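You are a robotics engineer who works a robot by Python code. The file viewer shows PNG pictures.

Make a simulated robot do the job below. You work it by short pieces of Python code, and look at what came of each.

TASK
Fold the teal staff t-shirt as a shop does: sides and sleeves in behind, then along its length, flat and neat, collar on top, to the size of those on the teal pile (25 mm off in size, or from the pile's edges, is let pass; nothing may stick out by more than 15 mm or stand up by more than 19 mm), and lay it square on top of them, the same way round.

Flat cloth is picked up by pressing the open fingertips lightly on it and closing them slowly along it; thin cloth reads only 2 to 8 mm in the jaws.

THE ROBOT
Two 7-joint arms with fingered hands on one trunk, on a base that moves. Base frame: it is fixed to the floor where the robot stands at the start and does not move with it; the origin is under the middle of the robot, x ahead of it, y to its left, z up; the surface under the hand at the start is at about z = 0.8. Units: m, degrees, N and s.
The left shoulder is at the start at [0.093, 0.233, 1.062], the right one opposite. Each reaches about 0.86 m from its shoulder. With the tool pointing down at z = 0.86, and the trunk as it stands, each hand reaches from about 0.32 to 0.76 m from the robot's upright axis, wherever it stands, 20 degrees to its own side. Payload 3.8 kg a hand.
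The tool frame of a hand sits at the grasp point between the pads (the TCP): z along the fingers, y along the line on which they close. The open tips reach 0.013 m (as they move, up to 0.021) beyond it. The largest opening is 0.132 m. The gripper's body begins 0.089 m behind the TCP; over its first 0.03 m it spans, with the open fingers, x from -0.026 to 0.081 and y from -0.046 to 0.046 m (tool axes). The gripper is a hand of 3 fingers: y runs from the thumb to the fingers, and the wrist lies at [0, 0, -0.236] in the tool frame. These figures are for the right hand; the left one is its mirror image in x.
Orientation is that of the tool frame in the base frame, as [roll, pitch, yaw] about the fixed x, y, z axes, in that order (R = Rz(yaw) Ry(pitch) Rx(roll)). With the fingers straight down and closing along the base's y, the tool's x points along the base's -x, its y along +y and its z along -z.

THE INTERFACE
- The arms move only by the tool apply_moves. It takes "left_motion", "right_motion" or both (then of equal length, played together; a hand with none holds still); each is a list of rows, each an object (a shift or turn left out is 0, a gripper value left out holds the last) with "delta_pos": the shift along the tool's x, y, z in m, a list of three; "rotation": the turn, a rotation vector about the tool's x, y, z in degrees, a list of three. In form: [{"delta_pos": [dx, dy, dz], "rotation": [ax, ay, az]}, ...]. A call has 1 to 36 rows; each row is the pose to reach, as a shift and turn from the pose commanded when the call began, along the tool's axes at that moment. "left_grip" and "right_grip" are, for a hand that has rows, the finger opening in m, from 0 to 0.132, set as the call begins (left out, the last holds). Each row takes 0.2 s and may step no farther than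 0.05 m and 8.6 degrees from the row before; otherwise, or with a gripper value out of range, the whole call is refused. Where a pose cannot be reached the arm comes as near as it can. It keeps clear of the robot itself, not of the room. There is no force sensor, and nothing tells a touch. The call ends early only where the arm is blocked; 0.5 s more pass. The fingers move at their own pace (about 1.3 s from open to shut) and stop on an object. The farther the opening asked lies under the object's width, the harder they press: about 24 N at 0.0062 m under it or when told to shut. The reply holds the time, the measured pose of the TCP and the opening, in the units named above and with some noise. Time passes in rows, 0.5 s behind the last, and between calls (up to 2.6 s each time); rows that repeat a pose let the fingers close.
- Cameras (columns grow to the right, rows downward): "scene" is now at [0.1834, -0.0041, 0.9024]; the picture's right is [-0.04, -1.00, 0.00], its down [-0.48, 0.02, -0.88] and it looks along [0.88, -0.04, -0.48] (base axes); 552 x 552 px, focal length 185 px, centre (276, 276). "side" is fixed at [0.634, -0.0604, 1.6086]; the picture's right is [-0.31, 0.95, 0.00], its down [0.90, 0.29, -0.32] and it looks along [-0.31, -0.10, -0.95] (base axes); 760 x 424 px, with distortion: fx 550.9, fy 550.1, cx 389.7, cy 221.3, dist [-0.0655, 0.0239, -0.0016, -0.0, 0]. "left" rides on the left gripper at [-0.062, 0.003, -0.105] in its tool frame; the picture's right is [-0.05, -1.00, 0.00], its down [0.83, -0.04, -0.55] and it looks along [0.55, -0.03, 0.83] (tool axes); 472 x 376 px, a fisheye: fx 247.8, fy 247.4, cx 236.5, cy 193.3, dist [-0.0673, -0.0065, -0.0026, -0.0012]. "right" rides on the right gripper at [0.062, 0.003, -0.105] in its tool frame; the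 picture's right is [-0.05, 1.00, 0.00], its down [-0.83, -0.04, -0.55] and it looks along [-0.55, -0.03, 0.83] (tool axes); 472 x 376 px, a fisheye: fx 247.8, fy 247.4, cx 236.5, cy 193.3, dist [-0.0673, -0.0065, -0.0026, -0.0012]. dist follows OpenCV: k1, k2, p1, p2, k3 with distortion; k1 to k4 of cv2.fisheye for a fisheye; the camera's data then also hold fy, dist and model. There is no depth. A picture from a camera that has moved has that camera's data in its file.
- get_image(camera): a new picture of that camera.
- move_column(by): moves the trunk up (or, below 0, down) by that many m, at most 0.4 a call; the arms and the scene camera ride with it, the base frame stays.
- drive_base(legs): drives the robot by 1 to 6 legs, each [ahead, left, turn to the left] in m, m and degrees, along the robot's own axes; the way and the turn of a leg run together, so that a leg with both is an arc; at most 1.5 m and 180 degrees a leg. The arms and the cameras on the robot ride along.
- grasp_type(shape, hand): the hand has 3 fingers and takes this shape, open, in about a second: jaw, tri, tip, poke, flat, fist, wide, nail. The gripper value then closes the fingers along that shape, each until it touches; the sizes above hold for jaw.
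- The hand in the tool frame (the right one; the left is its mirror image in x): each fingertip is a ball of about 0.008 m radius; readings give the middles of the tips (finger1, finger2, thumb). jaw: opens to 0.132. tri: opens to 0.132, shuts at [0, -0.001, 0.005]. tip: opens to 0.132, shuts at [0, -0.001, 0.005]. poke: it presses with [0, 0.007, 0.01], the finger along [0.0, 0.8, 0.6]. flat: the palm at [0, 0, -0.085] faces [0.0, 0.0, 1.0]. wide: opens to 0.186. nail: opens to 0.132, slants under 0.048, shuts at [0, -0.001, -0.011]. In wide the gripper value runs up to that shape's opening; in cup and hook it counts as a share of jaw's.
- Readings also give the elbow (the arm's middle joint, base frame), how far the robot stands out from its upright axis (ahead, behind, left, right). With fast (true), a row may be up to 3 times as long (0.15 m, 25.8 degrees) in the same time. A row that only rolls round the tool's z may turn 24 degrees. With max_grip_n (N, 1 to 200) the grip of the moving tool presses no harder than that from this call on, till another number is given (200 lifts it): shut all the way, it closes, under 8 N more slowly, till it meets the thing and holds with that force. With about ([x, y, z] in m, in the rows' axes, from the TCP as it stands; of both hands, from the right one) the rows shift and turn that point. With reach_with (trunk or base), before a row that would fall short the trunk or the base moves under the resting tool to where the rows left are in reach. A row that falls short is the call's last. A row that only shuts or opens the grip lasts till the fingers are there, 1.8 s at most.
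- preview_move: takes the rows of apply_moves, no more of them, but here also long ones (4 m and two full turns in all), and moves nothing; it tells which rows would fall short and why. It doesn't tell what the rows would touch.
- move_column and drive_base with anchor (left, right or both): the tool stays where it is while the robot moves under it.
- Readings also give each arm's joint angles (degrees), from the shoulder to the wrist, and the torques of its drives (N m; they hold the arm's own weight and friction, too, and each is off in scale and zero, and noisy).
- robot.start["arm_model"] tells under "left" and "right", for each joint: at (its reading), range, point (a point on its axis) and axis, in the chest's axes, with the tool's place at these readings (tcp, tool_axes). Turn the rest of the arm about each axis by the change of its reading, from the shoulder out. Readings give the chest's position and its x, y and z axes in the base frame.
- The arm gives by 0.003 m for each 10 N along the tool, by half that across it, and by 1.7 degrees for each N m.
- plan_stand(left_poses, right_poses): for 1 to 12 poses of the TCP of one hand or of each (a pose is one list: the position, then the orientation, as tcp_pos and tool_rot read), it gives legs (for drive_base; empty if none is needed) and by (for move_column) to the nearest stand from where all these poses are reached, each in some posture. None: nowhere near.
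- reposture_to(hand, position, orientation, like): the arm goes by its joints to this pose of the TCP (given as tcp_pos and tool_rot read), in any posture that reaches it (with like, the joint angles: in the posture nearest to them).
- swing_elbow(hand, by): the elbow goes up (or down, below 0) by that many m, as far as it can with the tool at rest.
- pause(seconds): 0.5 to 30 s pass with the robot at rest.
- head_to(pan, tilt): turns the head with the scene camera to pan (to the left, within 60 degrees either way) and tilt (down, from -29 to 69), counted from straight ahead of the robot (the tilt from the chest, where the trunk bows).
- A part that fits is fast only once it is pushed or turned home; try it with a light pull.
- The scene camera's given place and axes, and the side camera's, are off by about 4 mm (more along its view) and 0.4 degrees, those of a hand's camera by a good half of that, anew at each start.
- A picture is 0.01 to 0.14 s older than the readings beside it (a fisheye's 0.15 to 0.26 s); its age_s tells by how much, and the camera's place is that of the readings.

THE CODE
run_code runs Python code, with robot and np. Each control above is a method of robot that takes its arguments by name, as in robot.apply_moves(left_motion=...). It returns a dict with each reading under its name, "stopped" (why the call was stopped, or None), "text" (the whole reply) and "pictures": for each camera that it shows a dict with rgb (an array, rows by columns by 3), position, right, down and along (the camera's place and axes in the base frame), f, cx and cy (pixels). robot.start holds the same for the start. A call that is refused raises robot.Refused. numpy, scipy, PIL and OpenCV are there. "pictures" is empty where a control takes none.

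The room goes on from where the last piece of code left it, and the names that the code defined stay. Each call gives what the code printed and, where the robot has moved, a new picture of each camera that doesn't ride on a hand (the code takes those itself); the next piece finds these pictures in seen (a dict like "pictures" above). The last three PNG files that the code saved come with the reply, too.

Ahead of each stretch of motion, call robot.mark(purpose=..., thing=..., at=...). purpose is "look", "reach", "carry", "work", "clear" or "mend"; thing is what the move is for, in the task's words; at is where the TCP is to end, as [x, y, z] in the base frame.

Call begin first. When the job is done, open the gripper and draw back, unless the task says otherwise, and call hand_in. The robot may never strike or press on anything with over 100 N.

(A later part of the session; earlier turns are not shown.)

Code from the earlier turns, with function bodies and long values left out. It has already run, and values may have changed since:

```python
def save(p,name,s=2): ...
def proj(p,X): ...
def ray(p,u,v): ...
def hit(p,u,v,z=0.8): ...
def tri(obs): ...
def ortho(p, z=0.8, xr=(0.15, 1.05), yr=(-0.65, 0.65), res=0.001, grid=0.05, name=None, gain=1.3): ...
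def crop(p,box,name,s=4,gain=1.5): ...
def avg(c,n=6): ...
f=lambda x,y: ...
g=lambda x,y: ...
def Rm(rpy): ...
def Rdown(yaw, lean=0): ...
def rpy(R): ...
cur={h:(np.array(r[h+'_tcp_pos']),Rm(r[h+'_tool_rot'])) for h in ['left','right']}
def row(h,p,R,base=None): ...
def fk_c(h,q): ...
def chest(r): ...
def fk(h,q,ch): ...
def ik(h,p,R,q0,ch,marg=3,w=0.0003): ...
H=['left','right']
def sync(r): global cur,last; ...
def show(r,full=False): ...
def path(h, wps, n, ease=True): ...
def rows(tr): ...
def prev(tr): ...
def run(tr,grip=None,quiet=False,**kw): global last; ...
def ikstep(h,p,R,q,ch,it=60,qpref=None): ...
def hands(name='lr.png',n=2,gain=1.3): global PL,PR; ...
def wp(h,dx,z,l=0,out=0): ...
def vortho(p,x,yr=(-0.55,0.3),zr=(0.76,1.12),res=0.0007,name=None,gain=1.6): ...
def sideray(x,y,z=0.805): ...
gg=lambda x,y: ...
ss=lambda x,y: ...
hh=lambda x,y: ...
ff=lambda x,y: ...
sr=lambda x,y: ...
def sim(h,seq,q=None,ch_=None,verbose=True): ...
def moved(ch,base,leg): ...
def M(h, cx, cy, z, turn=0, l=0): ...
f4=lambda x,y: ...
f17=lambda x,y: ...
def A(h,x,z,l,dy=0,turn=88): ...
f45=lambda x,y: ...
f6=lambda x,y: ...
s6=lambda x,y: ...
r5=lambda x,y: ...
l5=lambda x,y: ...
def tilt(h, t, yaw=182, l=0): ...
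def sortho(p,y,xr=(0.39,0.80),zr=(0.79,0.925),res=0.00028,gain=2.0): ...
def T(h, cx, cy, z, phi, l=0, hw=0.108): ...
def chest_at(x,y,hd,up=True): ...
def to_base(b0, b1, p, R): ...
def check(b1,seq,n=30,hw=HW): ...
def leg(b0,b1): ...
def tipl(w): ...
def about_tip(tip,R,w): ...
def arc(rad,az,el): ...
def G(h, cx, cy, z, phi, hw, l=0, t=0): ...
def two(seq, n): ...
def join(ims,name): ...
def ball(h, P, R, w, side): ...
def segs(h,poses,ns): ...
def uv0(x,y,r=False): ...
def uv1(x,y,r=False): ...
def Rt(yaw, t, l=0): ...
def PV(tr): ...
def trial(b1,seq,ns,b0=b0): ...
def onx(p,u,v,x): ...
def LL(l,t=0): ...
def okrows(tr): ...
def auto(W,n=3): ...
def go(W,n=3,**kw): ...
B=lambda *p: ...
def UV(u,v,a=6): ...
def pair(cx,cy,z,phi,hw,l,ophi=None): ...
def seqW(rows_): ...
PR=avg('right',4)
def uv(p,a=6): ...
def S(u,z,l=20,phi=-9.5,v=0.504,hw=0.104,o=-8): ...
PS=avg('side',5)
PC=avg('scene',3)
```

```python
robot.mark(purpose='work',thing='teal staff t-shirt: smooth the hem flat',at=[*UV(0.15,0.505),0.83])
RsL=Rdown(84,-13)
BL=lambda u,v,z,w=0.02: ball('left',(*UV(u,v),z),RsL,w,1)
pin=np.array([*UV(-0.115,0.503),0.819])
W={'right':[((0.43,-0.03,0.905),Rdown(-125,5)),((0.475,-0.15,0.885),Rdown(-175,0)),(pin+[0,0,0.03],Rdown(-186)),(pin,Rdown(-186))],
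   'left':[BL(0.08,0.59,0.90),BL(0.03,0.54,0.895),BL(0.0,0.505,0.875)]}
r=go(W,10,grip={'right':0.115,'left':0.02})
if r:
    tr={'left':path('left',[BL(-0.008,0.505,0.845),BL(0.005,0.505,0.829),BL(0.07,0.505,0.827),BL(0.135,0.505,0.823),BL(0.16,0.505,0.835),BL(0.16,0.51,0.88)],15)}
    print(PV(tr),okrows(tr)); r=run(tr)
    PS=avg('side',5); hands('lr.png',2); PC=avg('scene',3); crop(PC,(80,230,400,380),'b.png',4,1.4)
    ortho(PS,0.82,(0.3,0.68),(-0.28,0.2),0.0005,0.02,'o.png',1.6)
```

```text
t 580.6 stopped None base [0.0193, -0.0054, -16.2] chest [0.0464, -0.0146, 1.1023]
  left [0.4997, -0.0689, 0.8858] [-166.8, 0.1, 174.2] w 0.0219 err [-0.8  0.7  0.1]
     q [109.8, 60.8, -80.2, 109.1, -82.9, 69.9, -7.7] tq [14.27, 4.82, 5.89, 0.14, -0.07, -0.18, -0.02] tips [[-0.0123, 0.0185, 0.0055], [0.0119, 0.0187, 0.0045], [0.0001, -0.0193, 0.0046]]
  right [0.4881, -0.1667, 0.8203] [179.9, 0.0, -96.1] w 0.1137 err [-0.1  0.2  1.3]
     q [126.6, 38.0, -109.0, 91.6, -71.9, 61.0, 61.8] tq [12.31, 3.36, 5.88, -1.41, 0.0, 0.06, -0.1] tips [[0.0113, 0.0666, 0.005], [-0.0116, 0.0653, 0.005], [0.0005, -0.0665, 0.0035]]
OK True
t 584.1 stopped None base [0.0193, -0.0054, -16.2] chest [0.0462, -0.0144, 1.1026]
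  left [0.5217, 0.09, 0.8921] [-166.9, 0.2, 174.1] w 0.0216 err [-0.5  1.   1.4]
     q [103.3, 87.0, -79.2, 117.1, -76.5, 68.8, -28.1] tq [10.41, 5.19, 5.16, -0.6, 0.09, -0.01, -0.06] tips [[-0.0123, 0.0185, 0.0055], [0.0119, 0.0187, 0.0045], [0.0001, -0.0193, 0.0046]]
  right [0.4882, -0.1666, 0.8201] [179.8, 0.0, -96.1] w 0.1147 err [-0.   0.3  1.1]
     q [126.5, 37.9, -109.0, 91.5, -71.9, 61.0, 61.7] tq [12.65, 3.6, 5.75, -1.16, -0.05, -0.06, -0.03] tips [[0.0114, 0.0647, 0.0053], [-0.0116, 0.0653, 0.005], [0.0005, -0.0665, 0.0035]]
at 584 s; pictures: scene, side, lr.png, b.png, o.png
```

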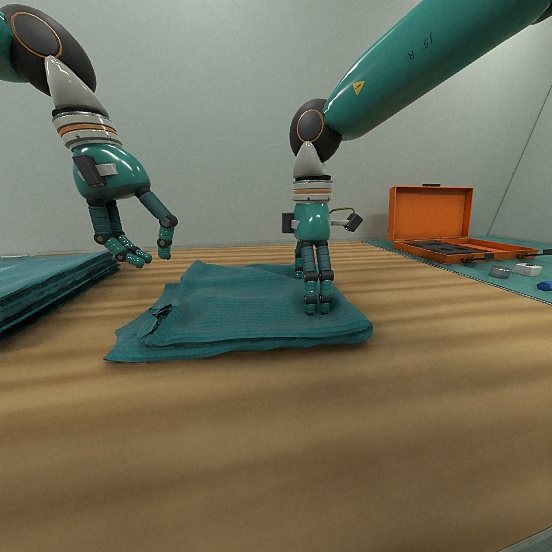

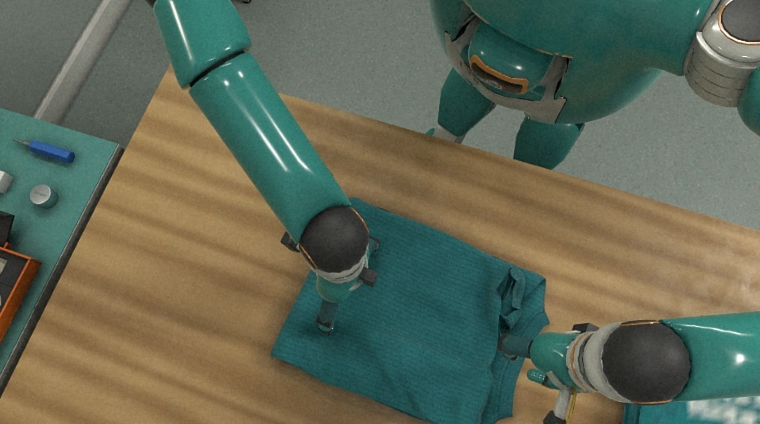

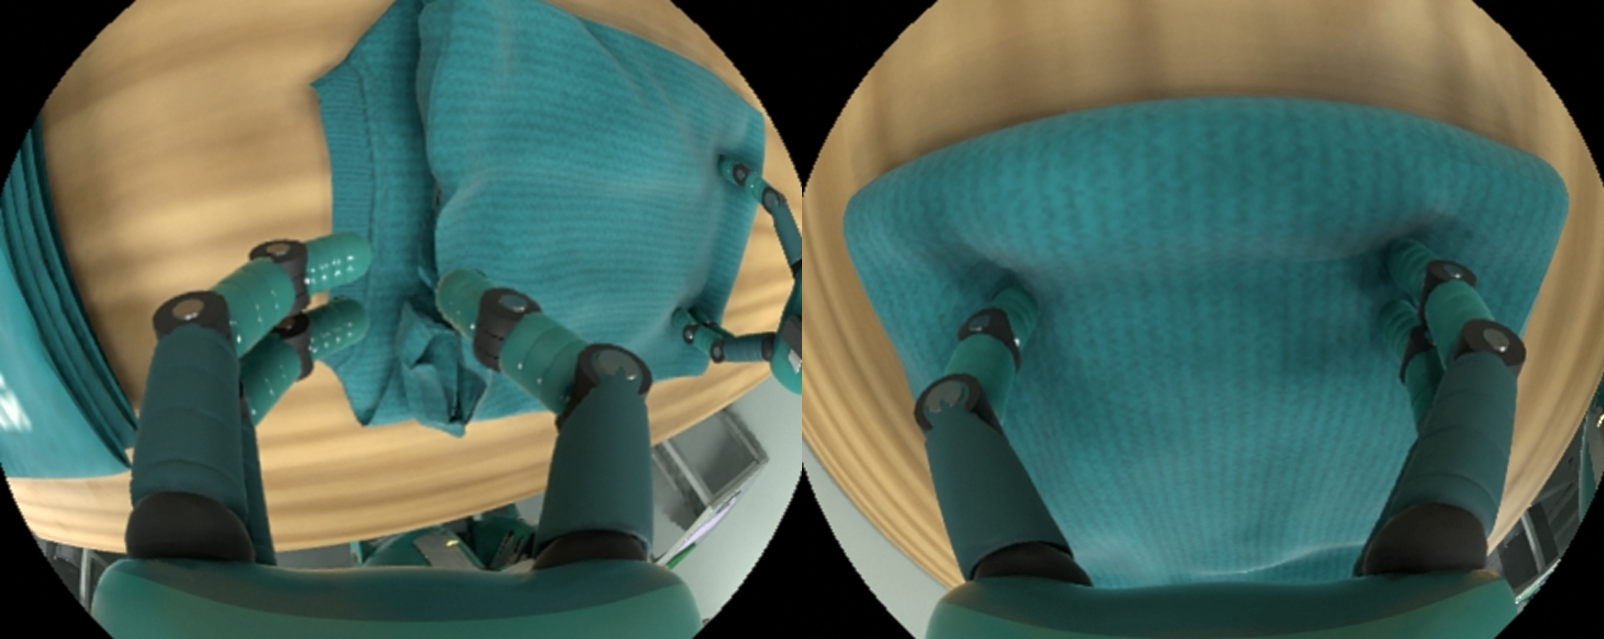

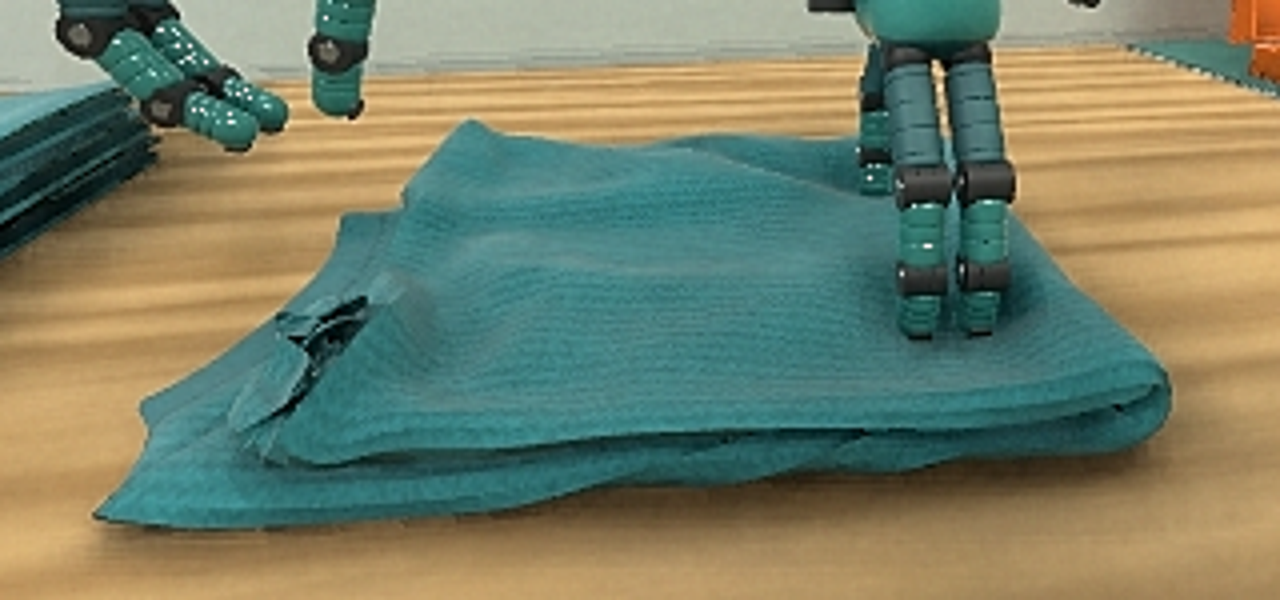

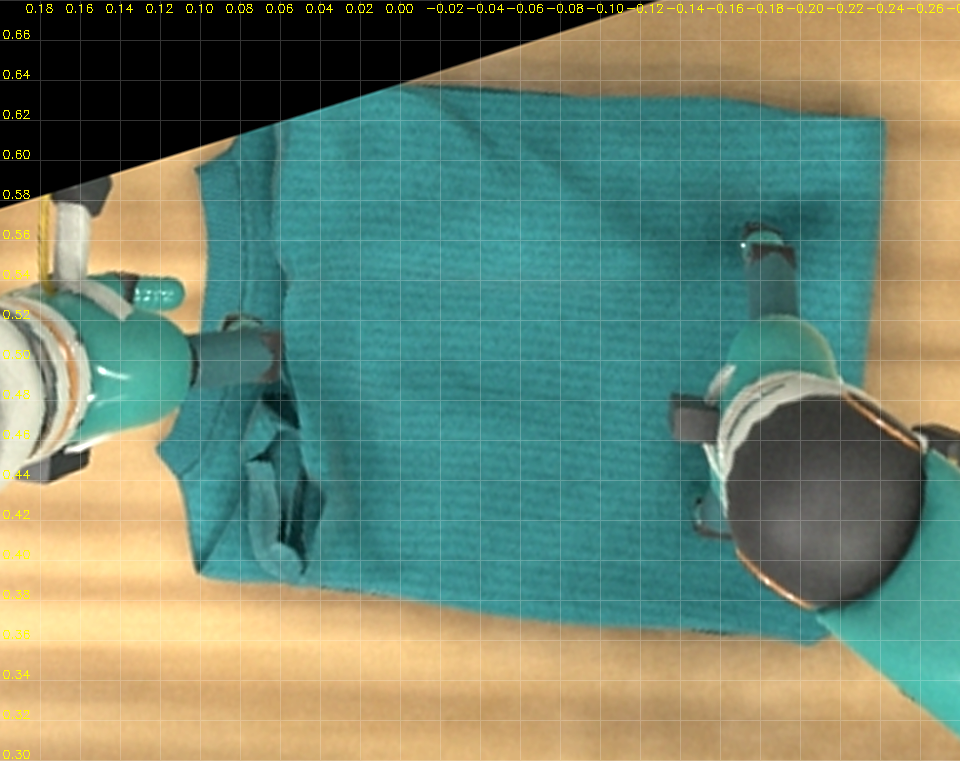

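```python
PL=avg('left',6); crop(PL,(170,0,330,270),'a.png',4.5,1.7)
PC=avg('scene',6); crop(PC,(95,245,235,370),'b.png',8,1.6)
print(PL['position'])
```

```text
[0.586 0.11  0.992]
at 584 s; pictures: a.png, b.png
```

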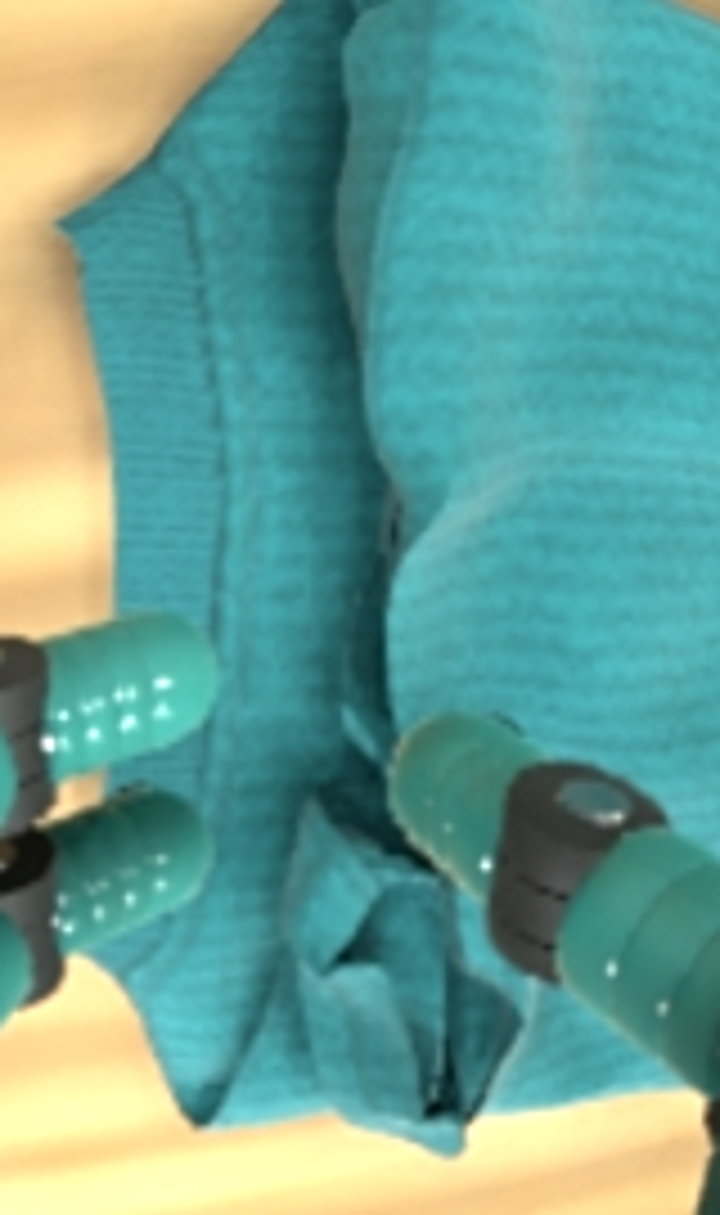

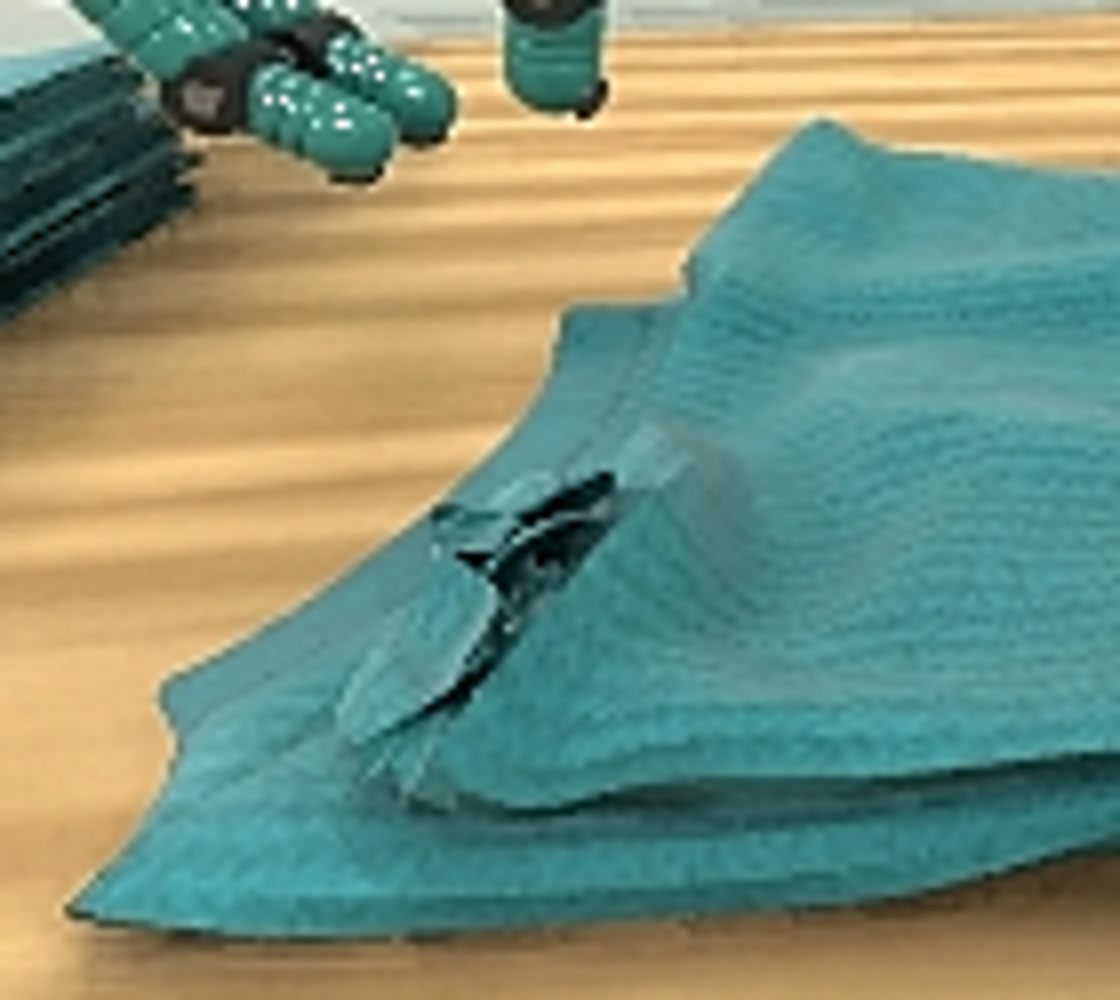

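```python
def stroke(v,u0,u1,z0,z1,n=14,via=None,vend=None):
    vend=v if vend is None else vend
    t1=auto({'left':(via or [])+[BL(u0+0.03,v,0.88),BL(u0,v,0.858)]},5)
    c0=cur['left']; cur['left']=t1['left'][-1]
    t2=path('left',[BL(u0+0.002,v,z0+0.012),BL(u0+0.018,v,z0),BL(u1,vend,z1),BL(u1+0.022,vend,z1+0.012),BL(u1+0.022,vend,0.875)],n)
    cur['left']=c0; tr={'left':t1['left']+t2}; s=PV(tr)
    if s!='OK' or not okrows(tr): print('NOT RUN',s,okrows(tr)); return
    return run(tr)
def looks():
    global PS,PC
    PS=avg('side',5); hands('lr.png',2); PC=avg('scene',3); crop(PC,(80,230,400,380),'b.png',4,1.4)
    ortho(PS,0.82,(0.3,0.68),(-0.28,0.2),0.0005,0.02,'o.png',1.6)
robot.mark(purpose='work',thing='teal staff t-shirt: smooth the hem flat',at=[*UV(0.16,0.418),0.83])
r=stroke(0.42,0.02,0.145,0.8235,0.820); looks()
```

```text
t 588.3 stopped None base [0.0193, -0.0054, -16.2] chest [0.0459, -0.0144, 1.1039]
  left [0.4335, 0.1065, 0.8864] [-167.0, 0.2, 174.1] w 0.0216 err [0.1 1.1 0.7]
     q [101.4, 95.8, -79.0, 136.6, -80.8, 64.8, -17.0] tq [8.4, 4.57, 4.36, 0.24, 0.1, -0.01, -0.02] tips [[-0.0123, 0.0185, 0.0055], [0.0119, 0.0187, 0.0045], [0.0001, -0.0193, 0.0046]]
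  right [0.4884, -0.1666, 0.8203] [179.9, 0.0, -96.1] w 0.1158 err [0.2 0.3 1.3]
     q [126.2, 37.7, -109.0, 91.3, -71.9, 60.9, 61.6] tq [12.53, 3.5, 5.77, -1.22, 0.0, 0.04, -0.05] tips [[0.0114, 0.0647, 0.0053], [-0.0124, 0.065, 0.0058], [0.0006, -0.0659, 0.0053]]
at 588 s; pictures: scene, side, lr.png, b.png, o.png
```

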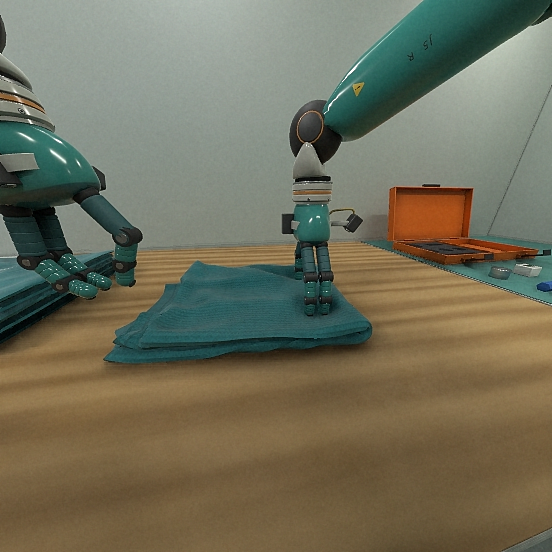

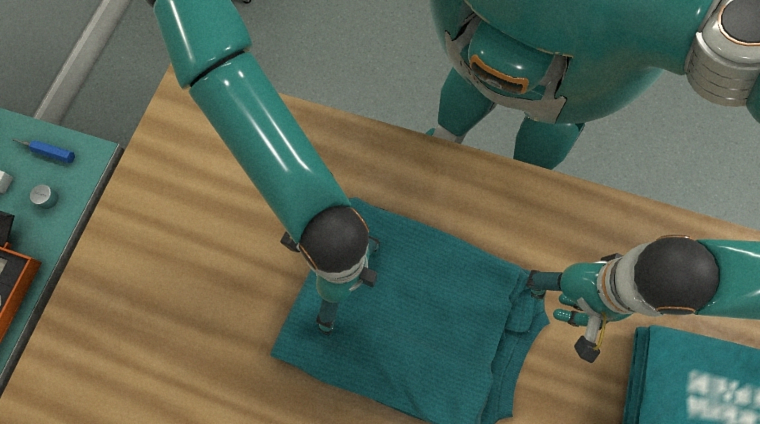

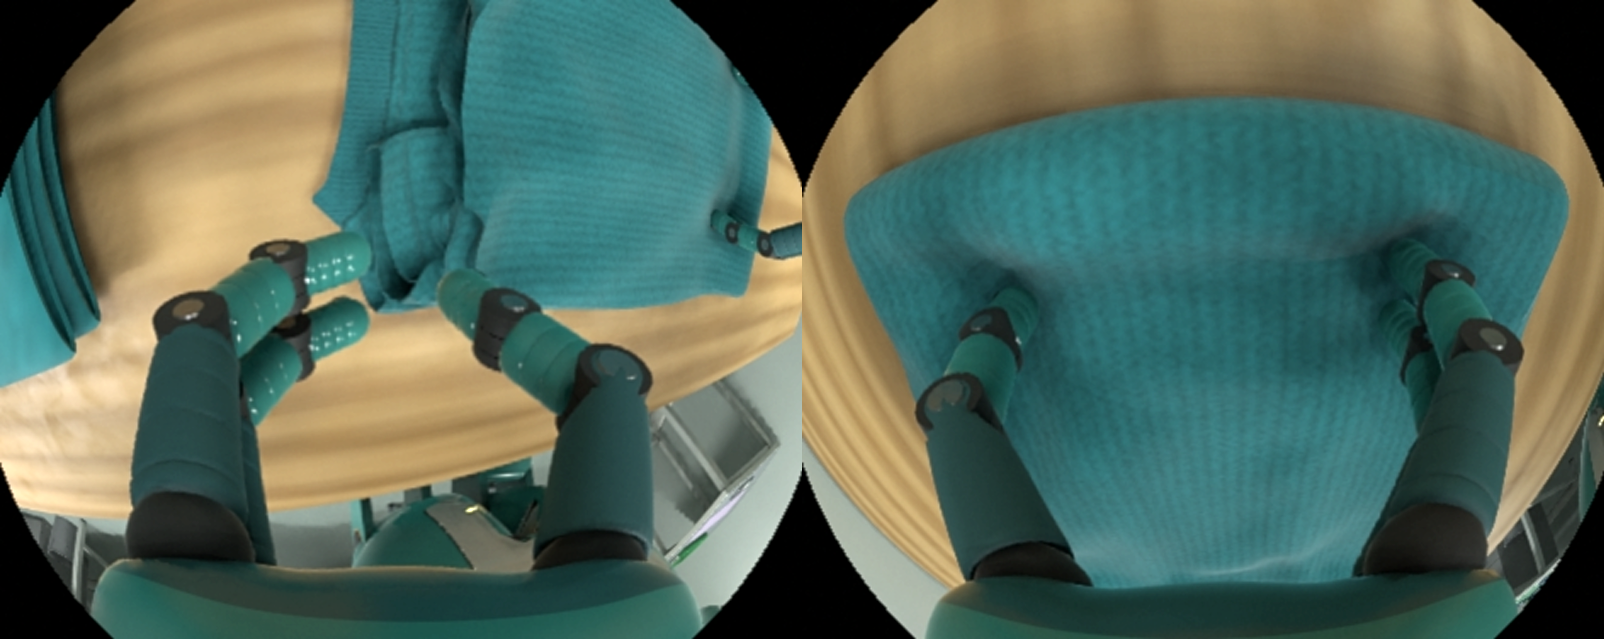

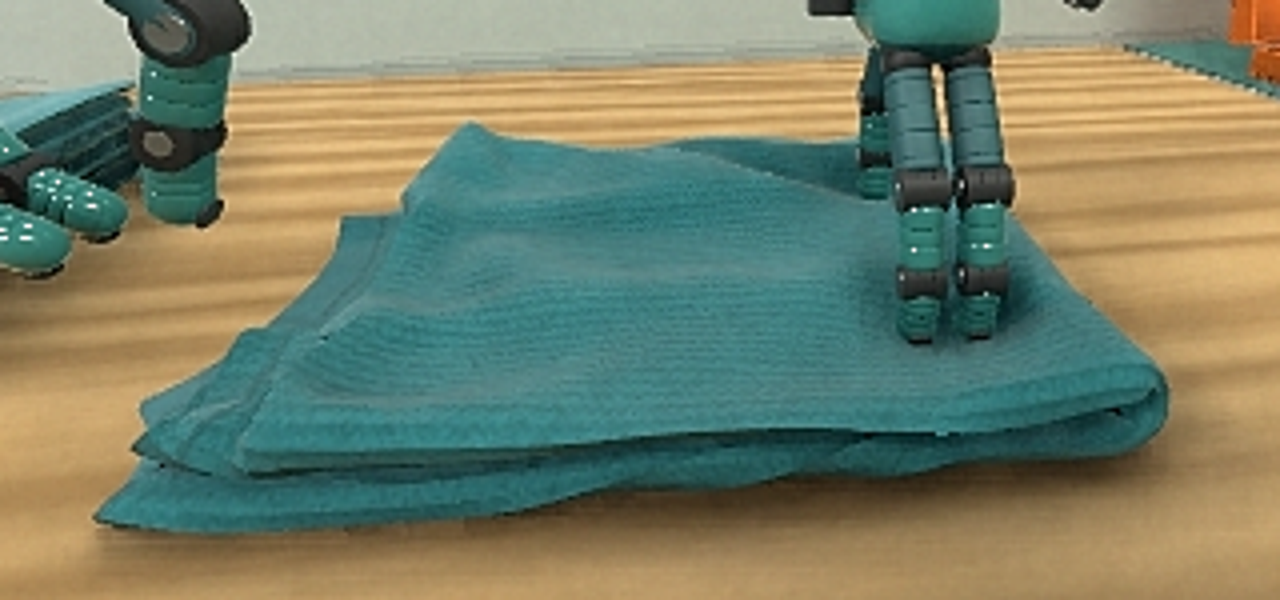

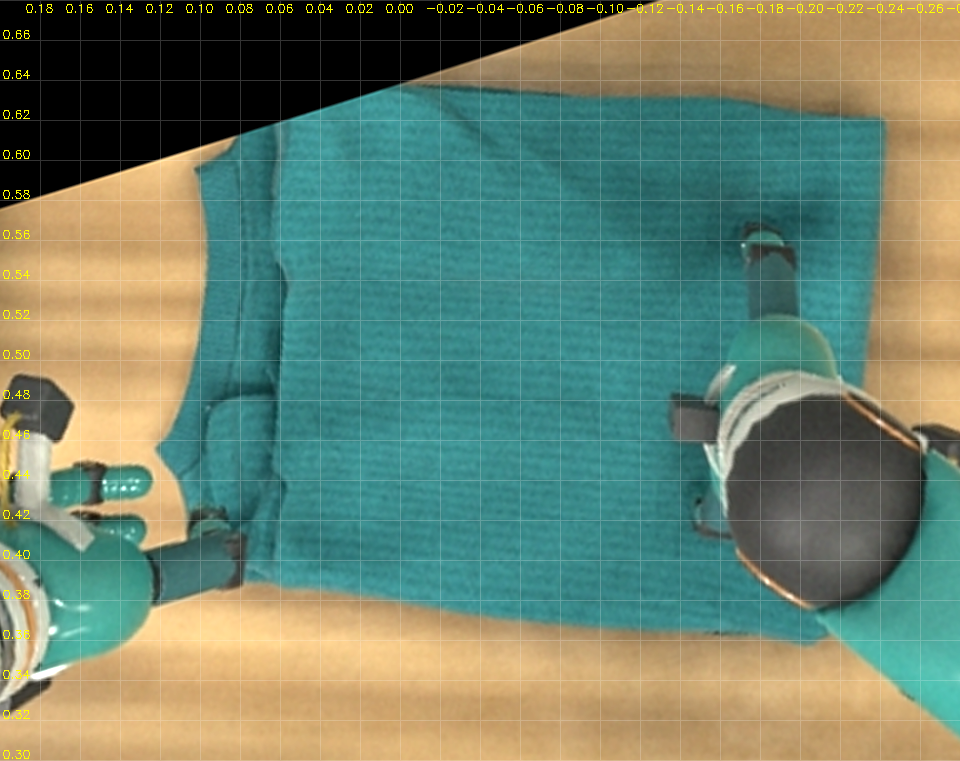

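```python
robot.mark(purpose='work',thing='teal staff t-shirt: smooth the hem flat',at=[*UV(0.16,0.597),0.83])
r=stroke(0.597,0.015,0.135,0.8235,0.820); looks()
```

```text
t 593.0 stopped None base [0.0193, -0.0054, -16.2] chest [0.046, -0.0145, 1.1035]
  left [0.6081, 0.0772, 0.8862] [-166.8, 0.2, 174.1] w 0.0219 err [-0.3  0.3  0.5]
     q [103.6, 76.7, -79.7, 95.2, -74.1, 72.0, -40.1] tq [13.36, 6.06, 5.64, 0.16, 0.04, -0.02, 0.03] tips [[-0.0122, 0.0192, 0.0057], [0.0119, 0.0187, 0.0045], [0.0001, -0.0193, 0.0046]]
  right [0.4882, -0.1666, 0.82] [179.8, 0.0, -96.1] w 0.1145 err [-0.   0.3  1. ]
     q [126.3, 37.8, -109.0, 91.4, -71.9, 60.9, 61.6] tq [12.99, 3.54, 5.96, -1.2, 0.0, 0.02, -0.04] tips [[0.0114, 0.0647, 0.0053], [-0.0122, 0.0663, 0.0058], [0.0, -0.0671, 0.0041]]
at 593 s; pictures: scene, side, lr.png, b.png, o.png
```

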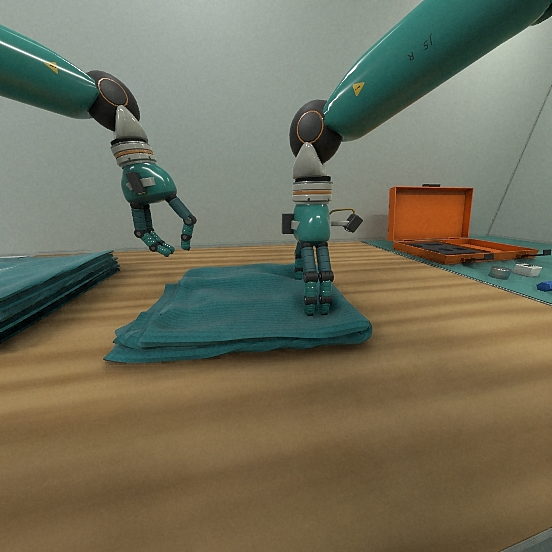

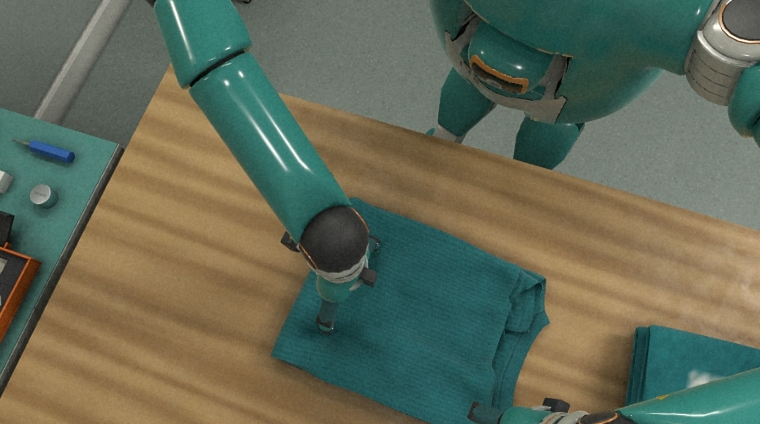

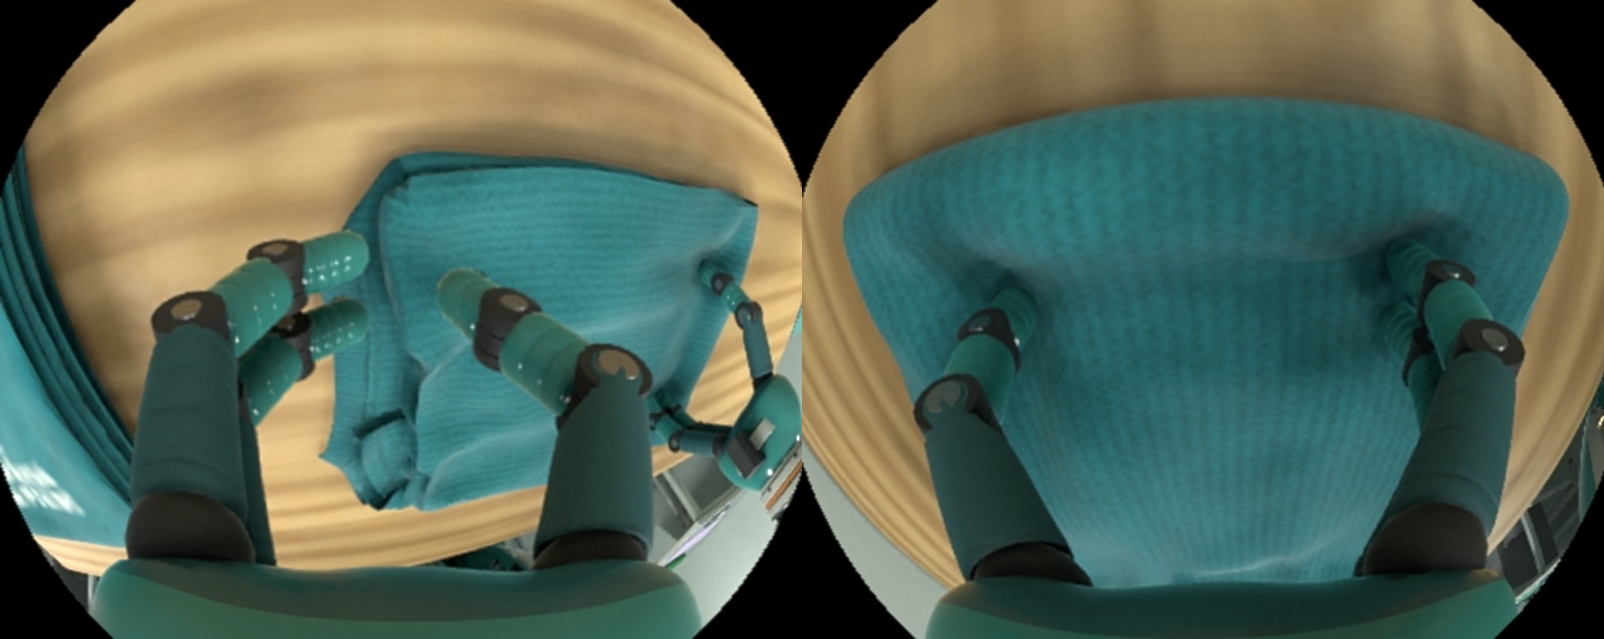

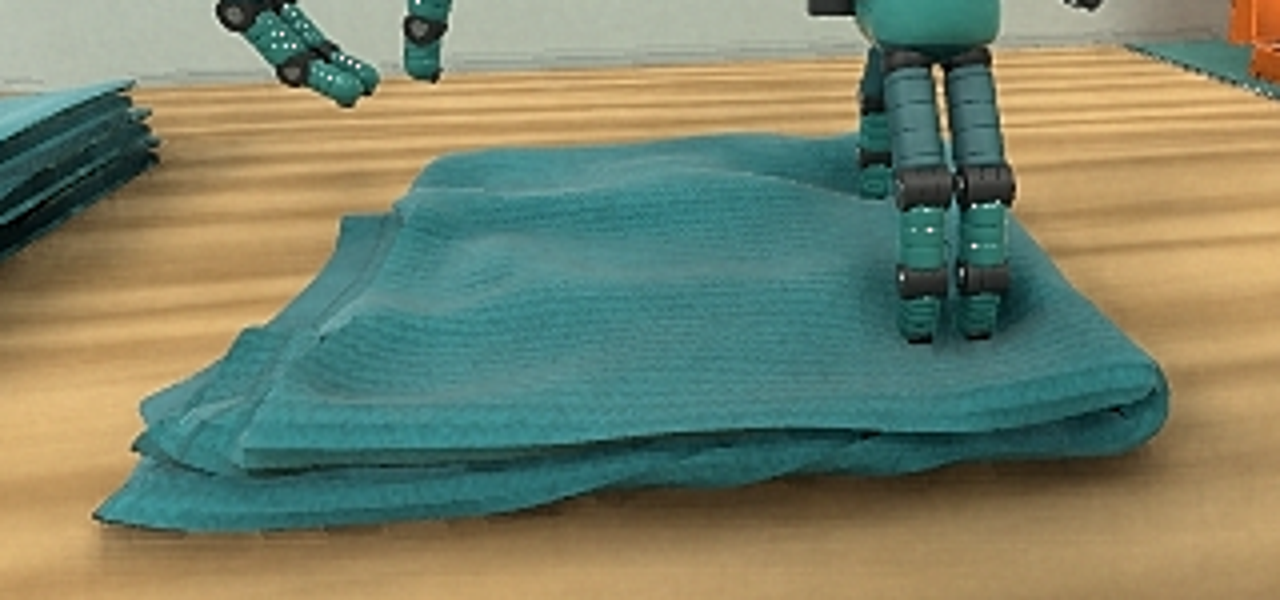

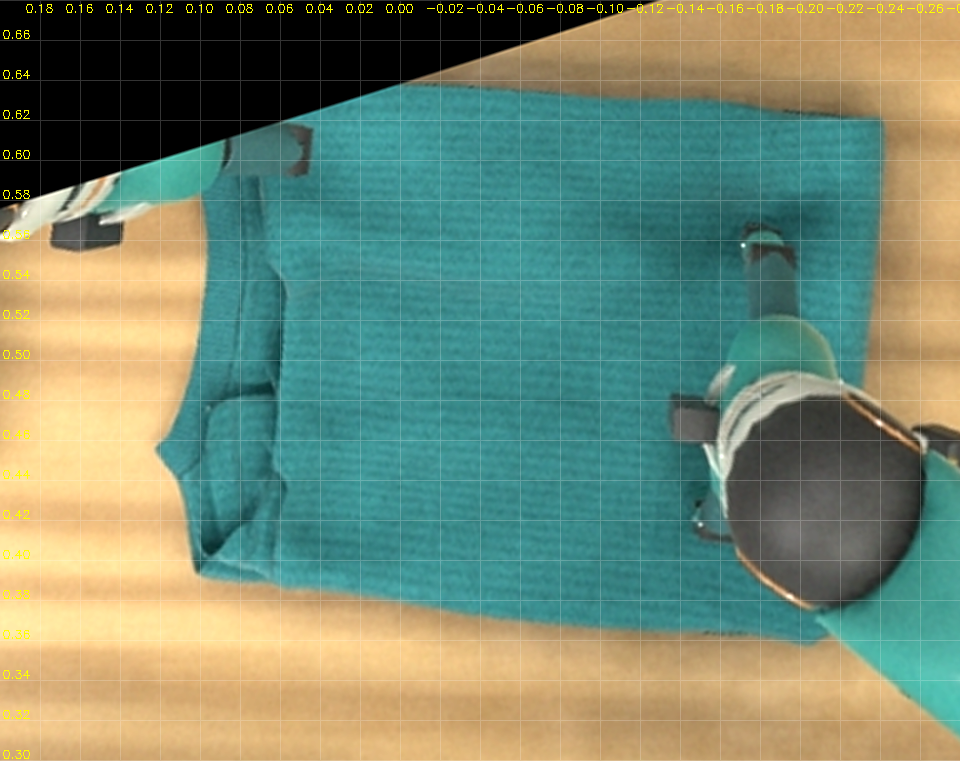

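```python
PL=avg('left',6); crop(PL,(180,75,310,310),'a.png',5,1.7)
PS=avg('side',8); o1=ortho(PS,0.812,(0.36,0.65),(0.0,0.14),0.0003,0.01,None,1.7)
o2=ortho(PL,0.812,(0.36,0.65),(0.0,0.14),0.0003,0.01,None,1.7); join([o1,o2],'o.png')
PC=avg('scene',6); crop(PC,(95,255,235,370),'b.png',8,1.6)
```

```text
at 593 s; pictures: a.png, o.png, b.png
```

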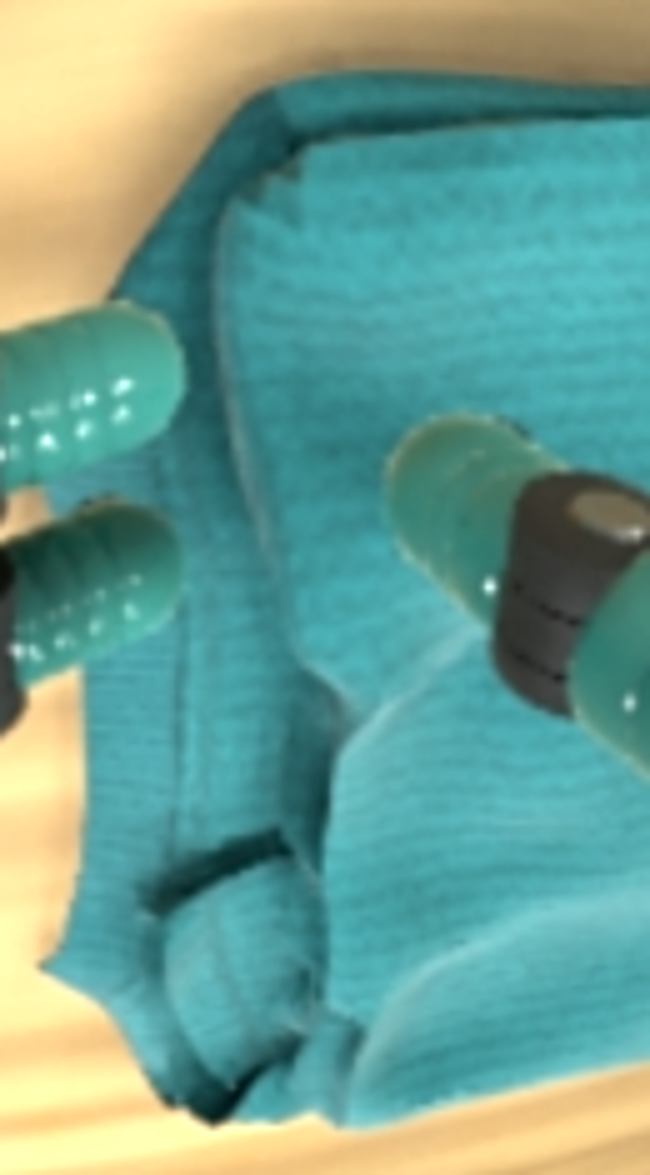

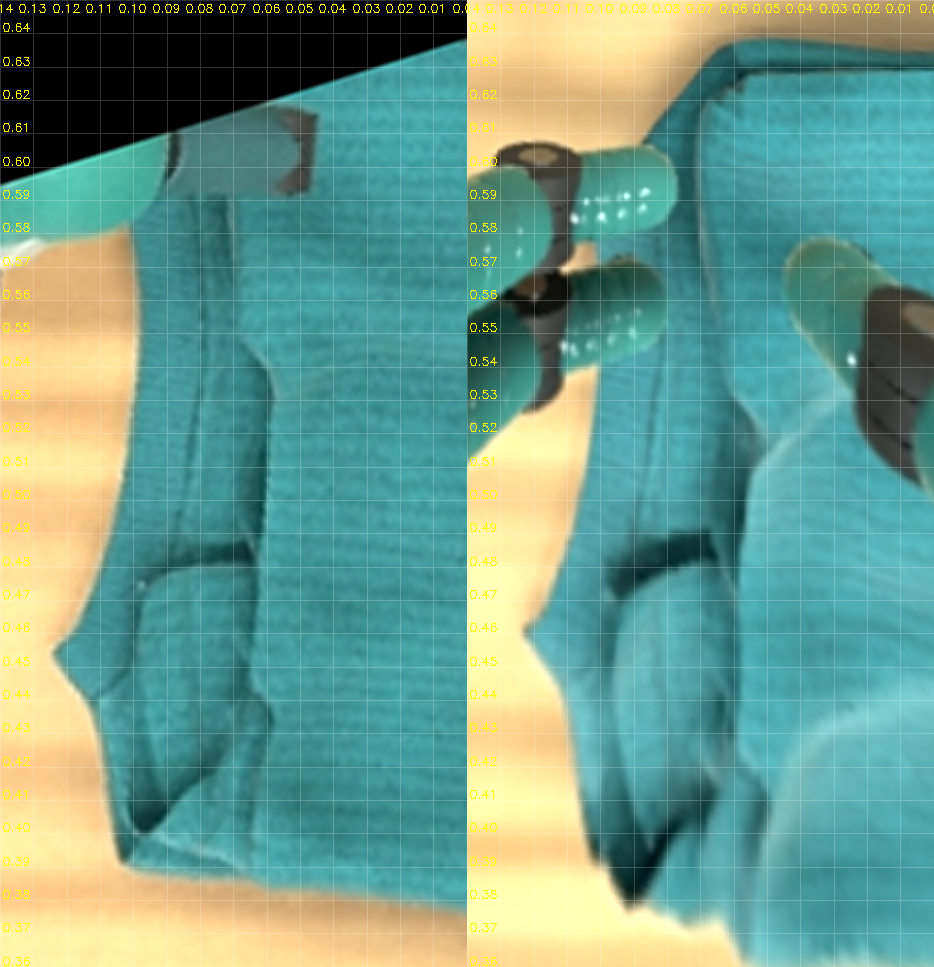

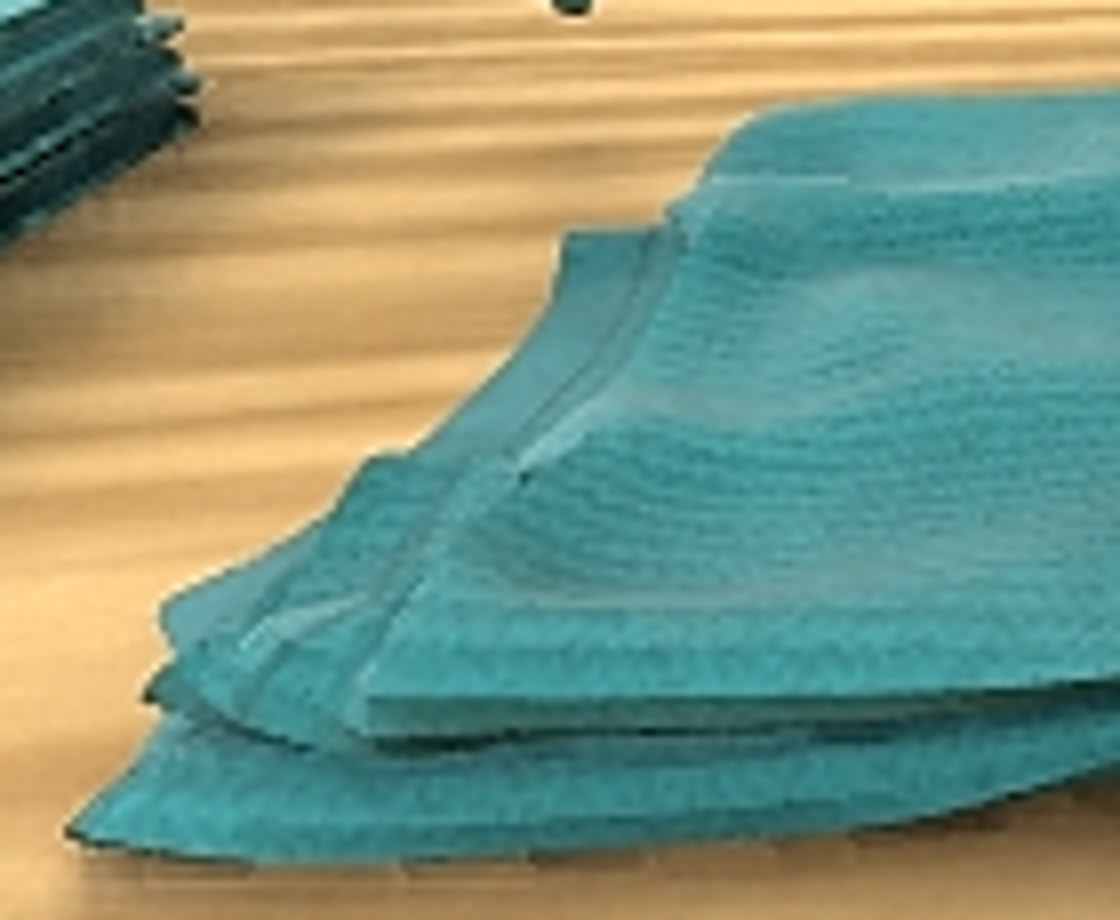

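```python
robot.mark(purpose='reach',thing='teal staff t-shirt: collar-end corners, all layers',at=[0.506,0.058,0.82])
def RP(h,l,phi=-6): return T(h,0,0,0,phi,l)[1]
wL,wR=0.05,0.058
oL=np.array([0.596,0.082]); oR=np.array([0.420,0.104])
W={'right':[(pin+[0,0,0.045],Rdown(-186)),((0.45,-0.05,0.89),Rdown(-140,4)),ball('right',(*oR,0.86),RP('right',8),wR,-1),ball('right',(*oR,0.838),RP('right',8),wR,-1)],
   'left':[ball('left',(*oL,0.838),RP('left',9),wL,1)]}
r=go(W,10,grip={'left':wL,'right':wR})
hands('lr.png',4)
o1=ortho(PL,0.805,(0.55,0.65),(-0.01,0.13),0.0002,0.01,None,1.7); o2=ortho(PR,0.805,(0.37,0.47),(0.0,0.14),0.0002,0.01,None,1.7); join([o1,o2],'o.png')
```

```text
t 597.1 stopped None base [0.0193, -0.0054, -16.2] chest [0.0466, -0.0148, 1.1017]
  left [0.5925, 0.0505, 0.8497] [-171.0, 0.0, 174.0] w 0.0506 err [-0.1  0.6 -0.2]
     q [105.0, 71.4, -84.2, 97.4, -79.3, 70.3, -32.3] tq [13.34, 5.85, 5.67, 0.34, 0.08, -0.05, -0.01] tips [[-0.0123, 0.0325, 0.0051], [0.0123, 0.0335, 0.0047], [0.0004, -0.0335, 0.0042]]
  right [0.4159, 0.0686, 0.8481] [172.0, 0.0, -5.7] w 0.0582 err [-0.3  0.8  0. ]
     q [131.6, 2.8, -94.2, 74.4, -72.1, 78.8, -5.8] tq [12.2, 6.49, 7.07, -1.69, 0.01, 0.23, 0.01] tips [[0.0119, 0.0371, 0.0049], [-0.0117, 0.037, 0.0048], [0.0005, -0.0384, 0.0035]]
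at 597 s; pictures: scene, side, lr.png, o.png
```

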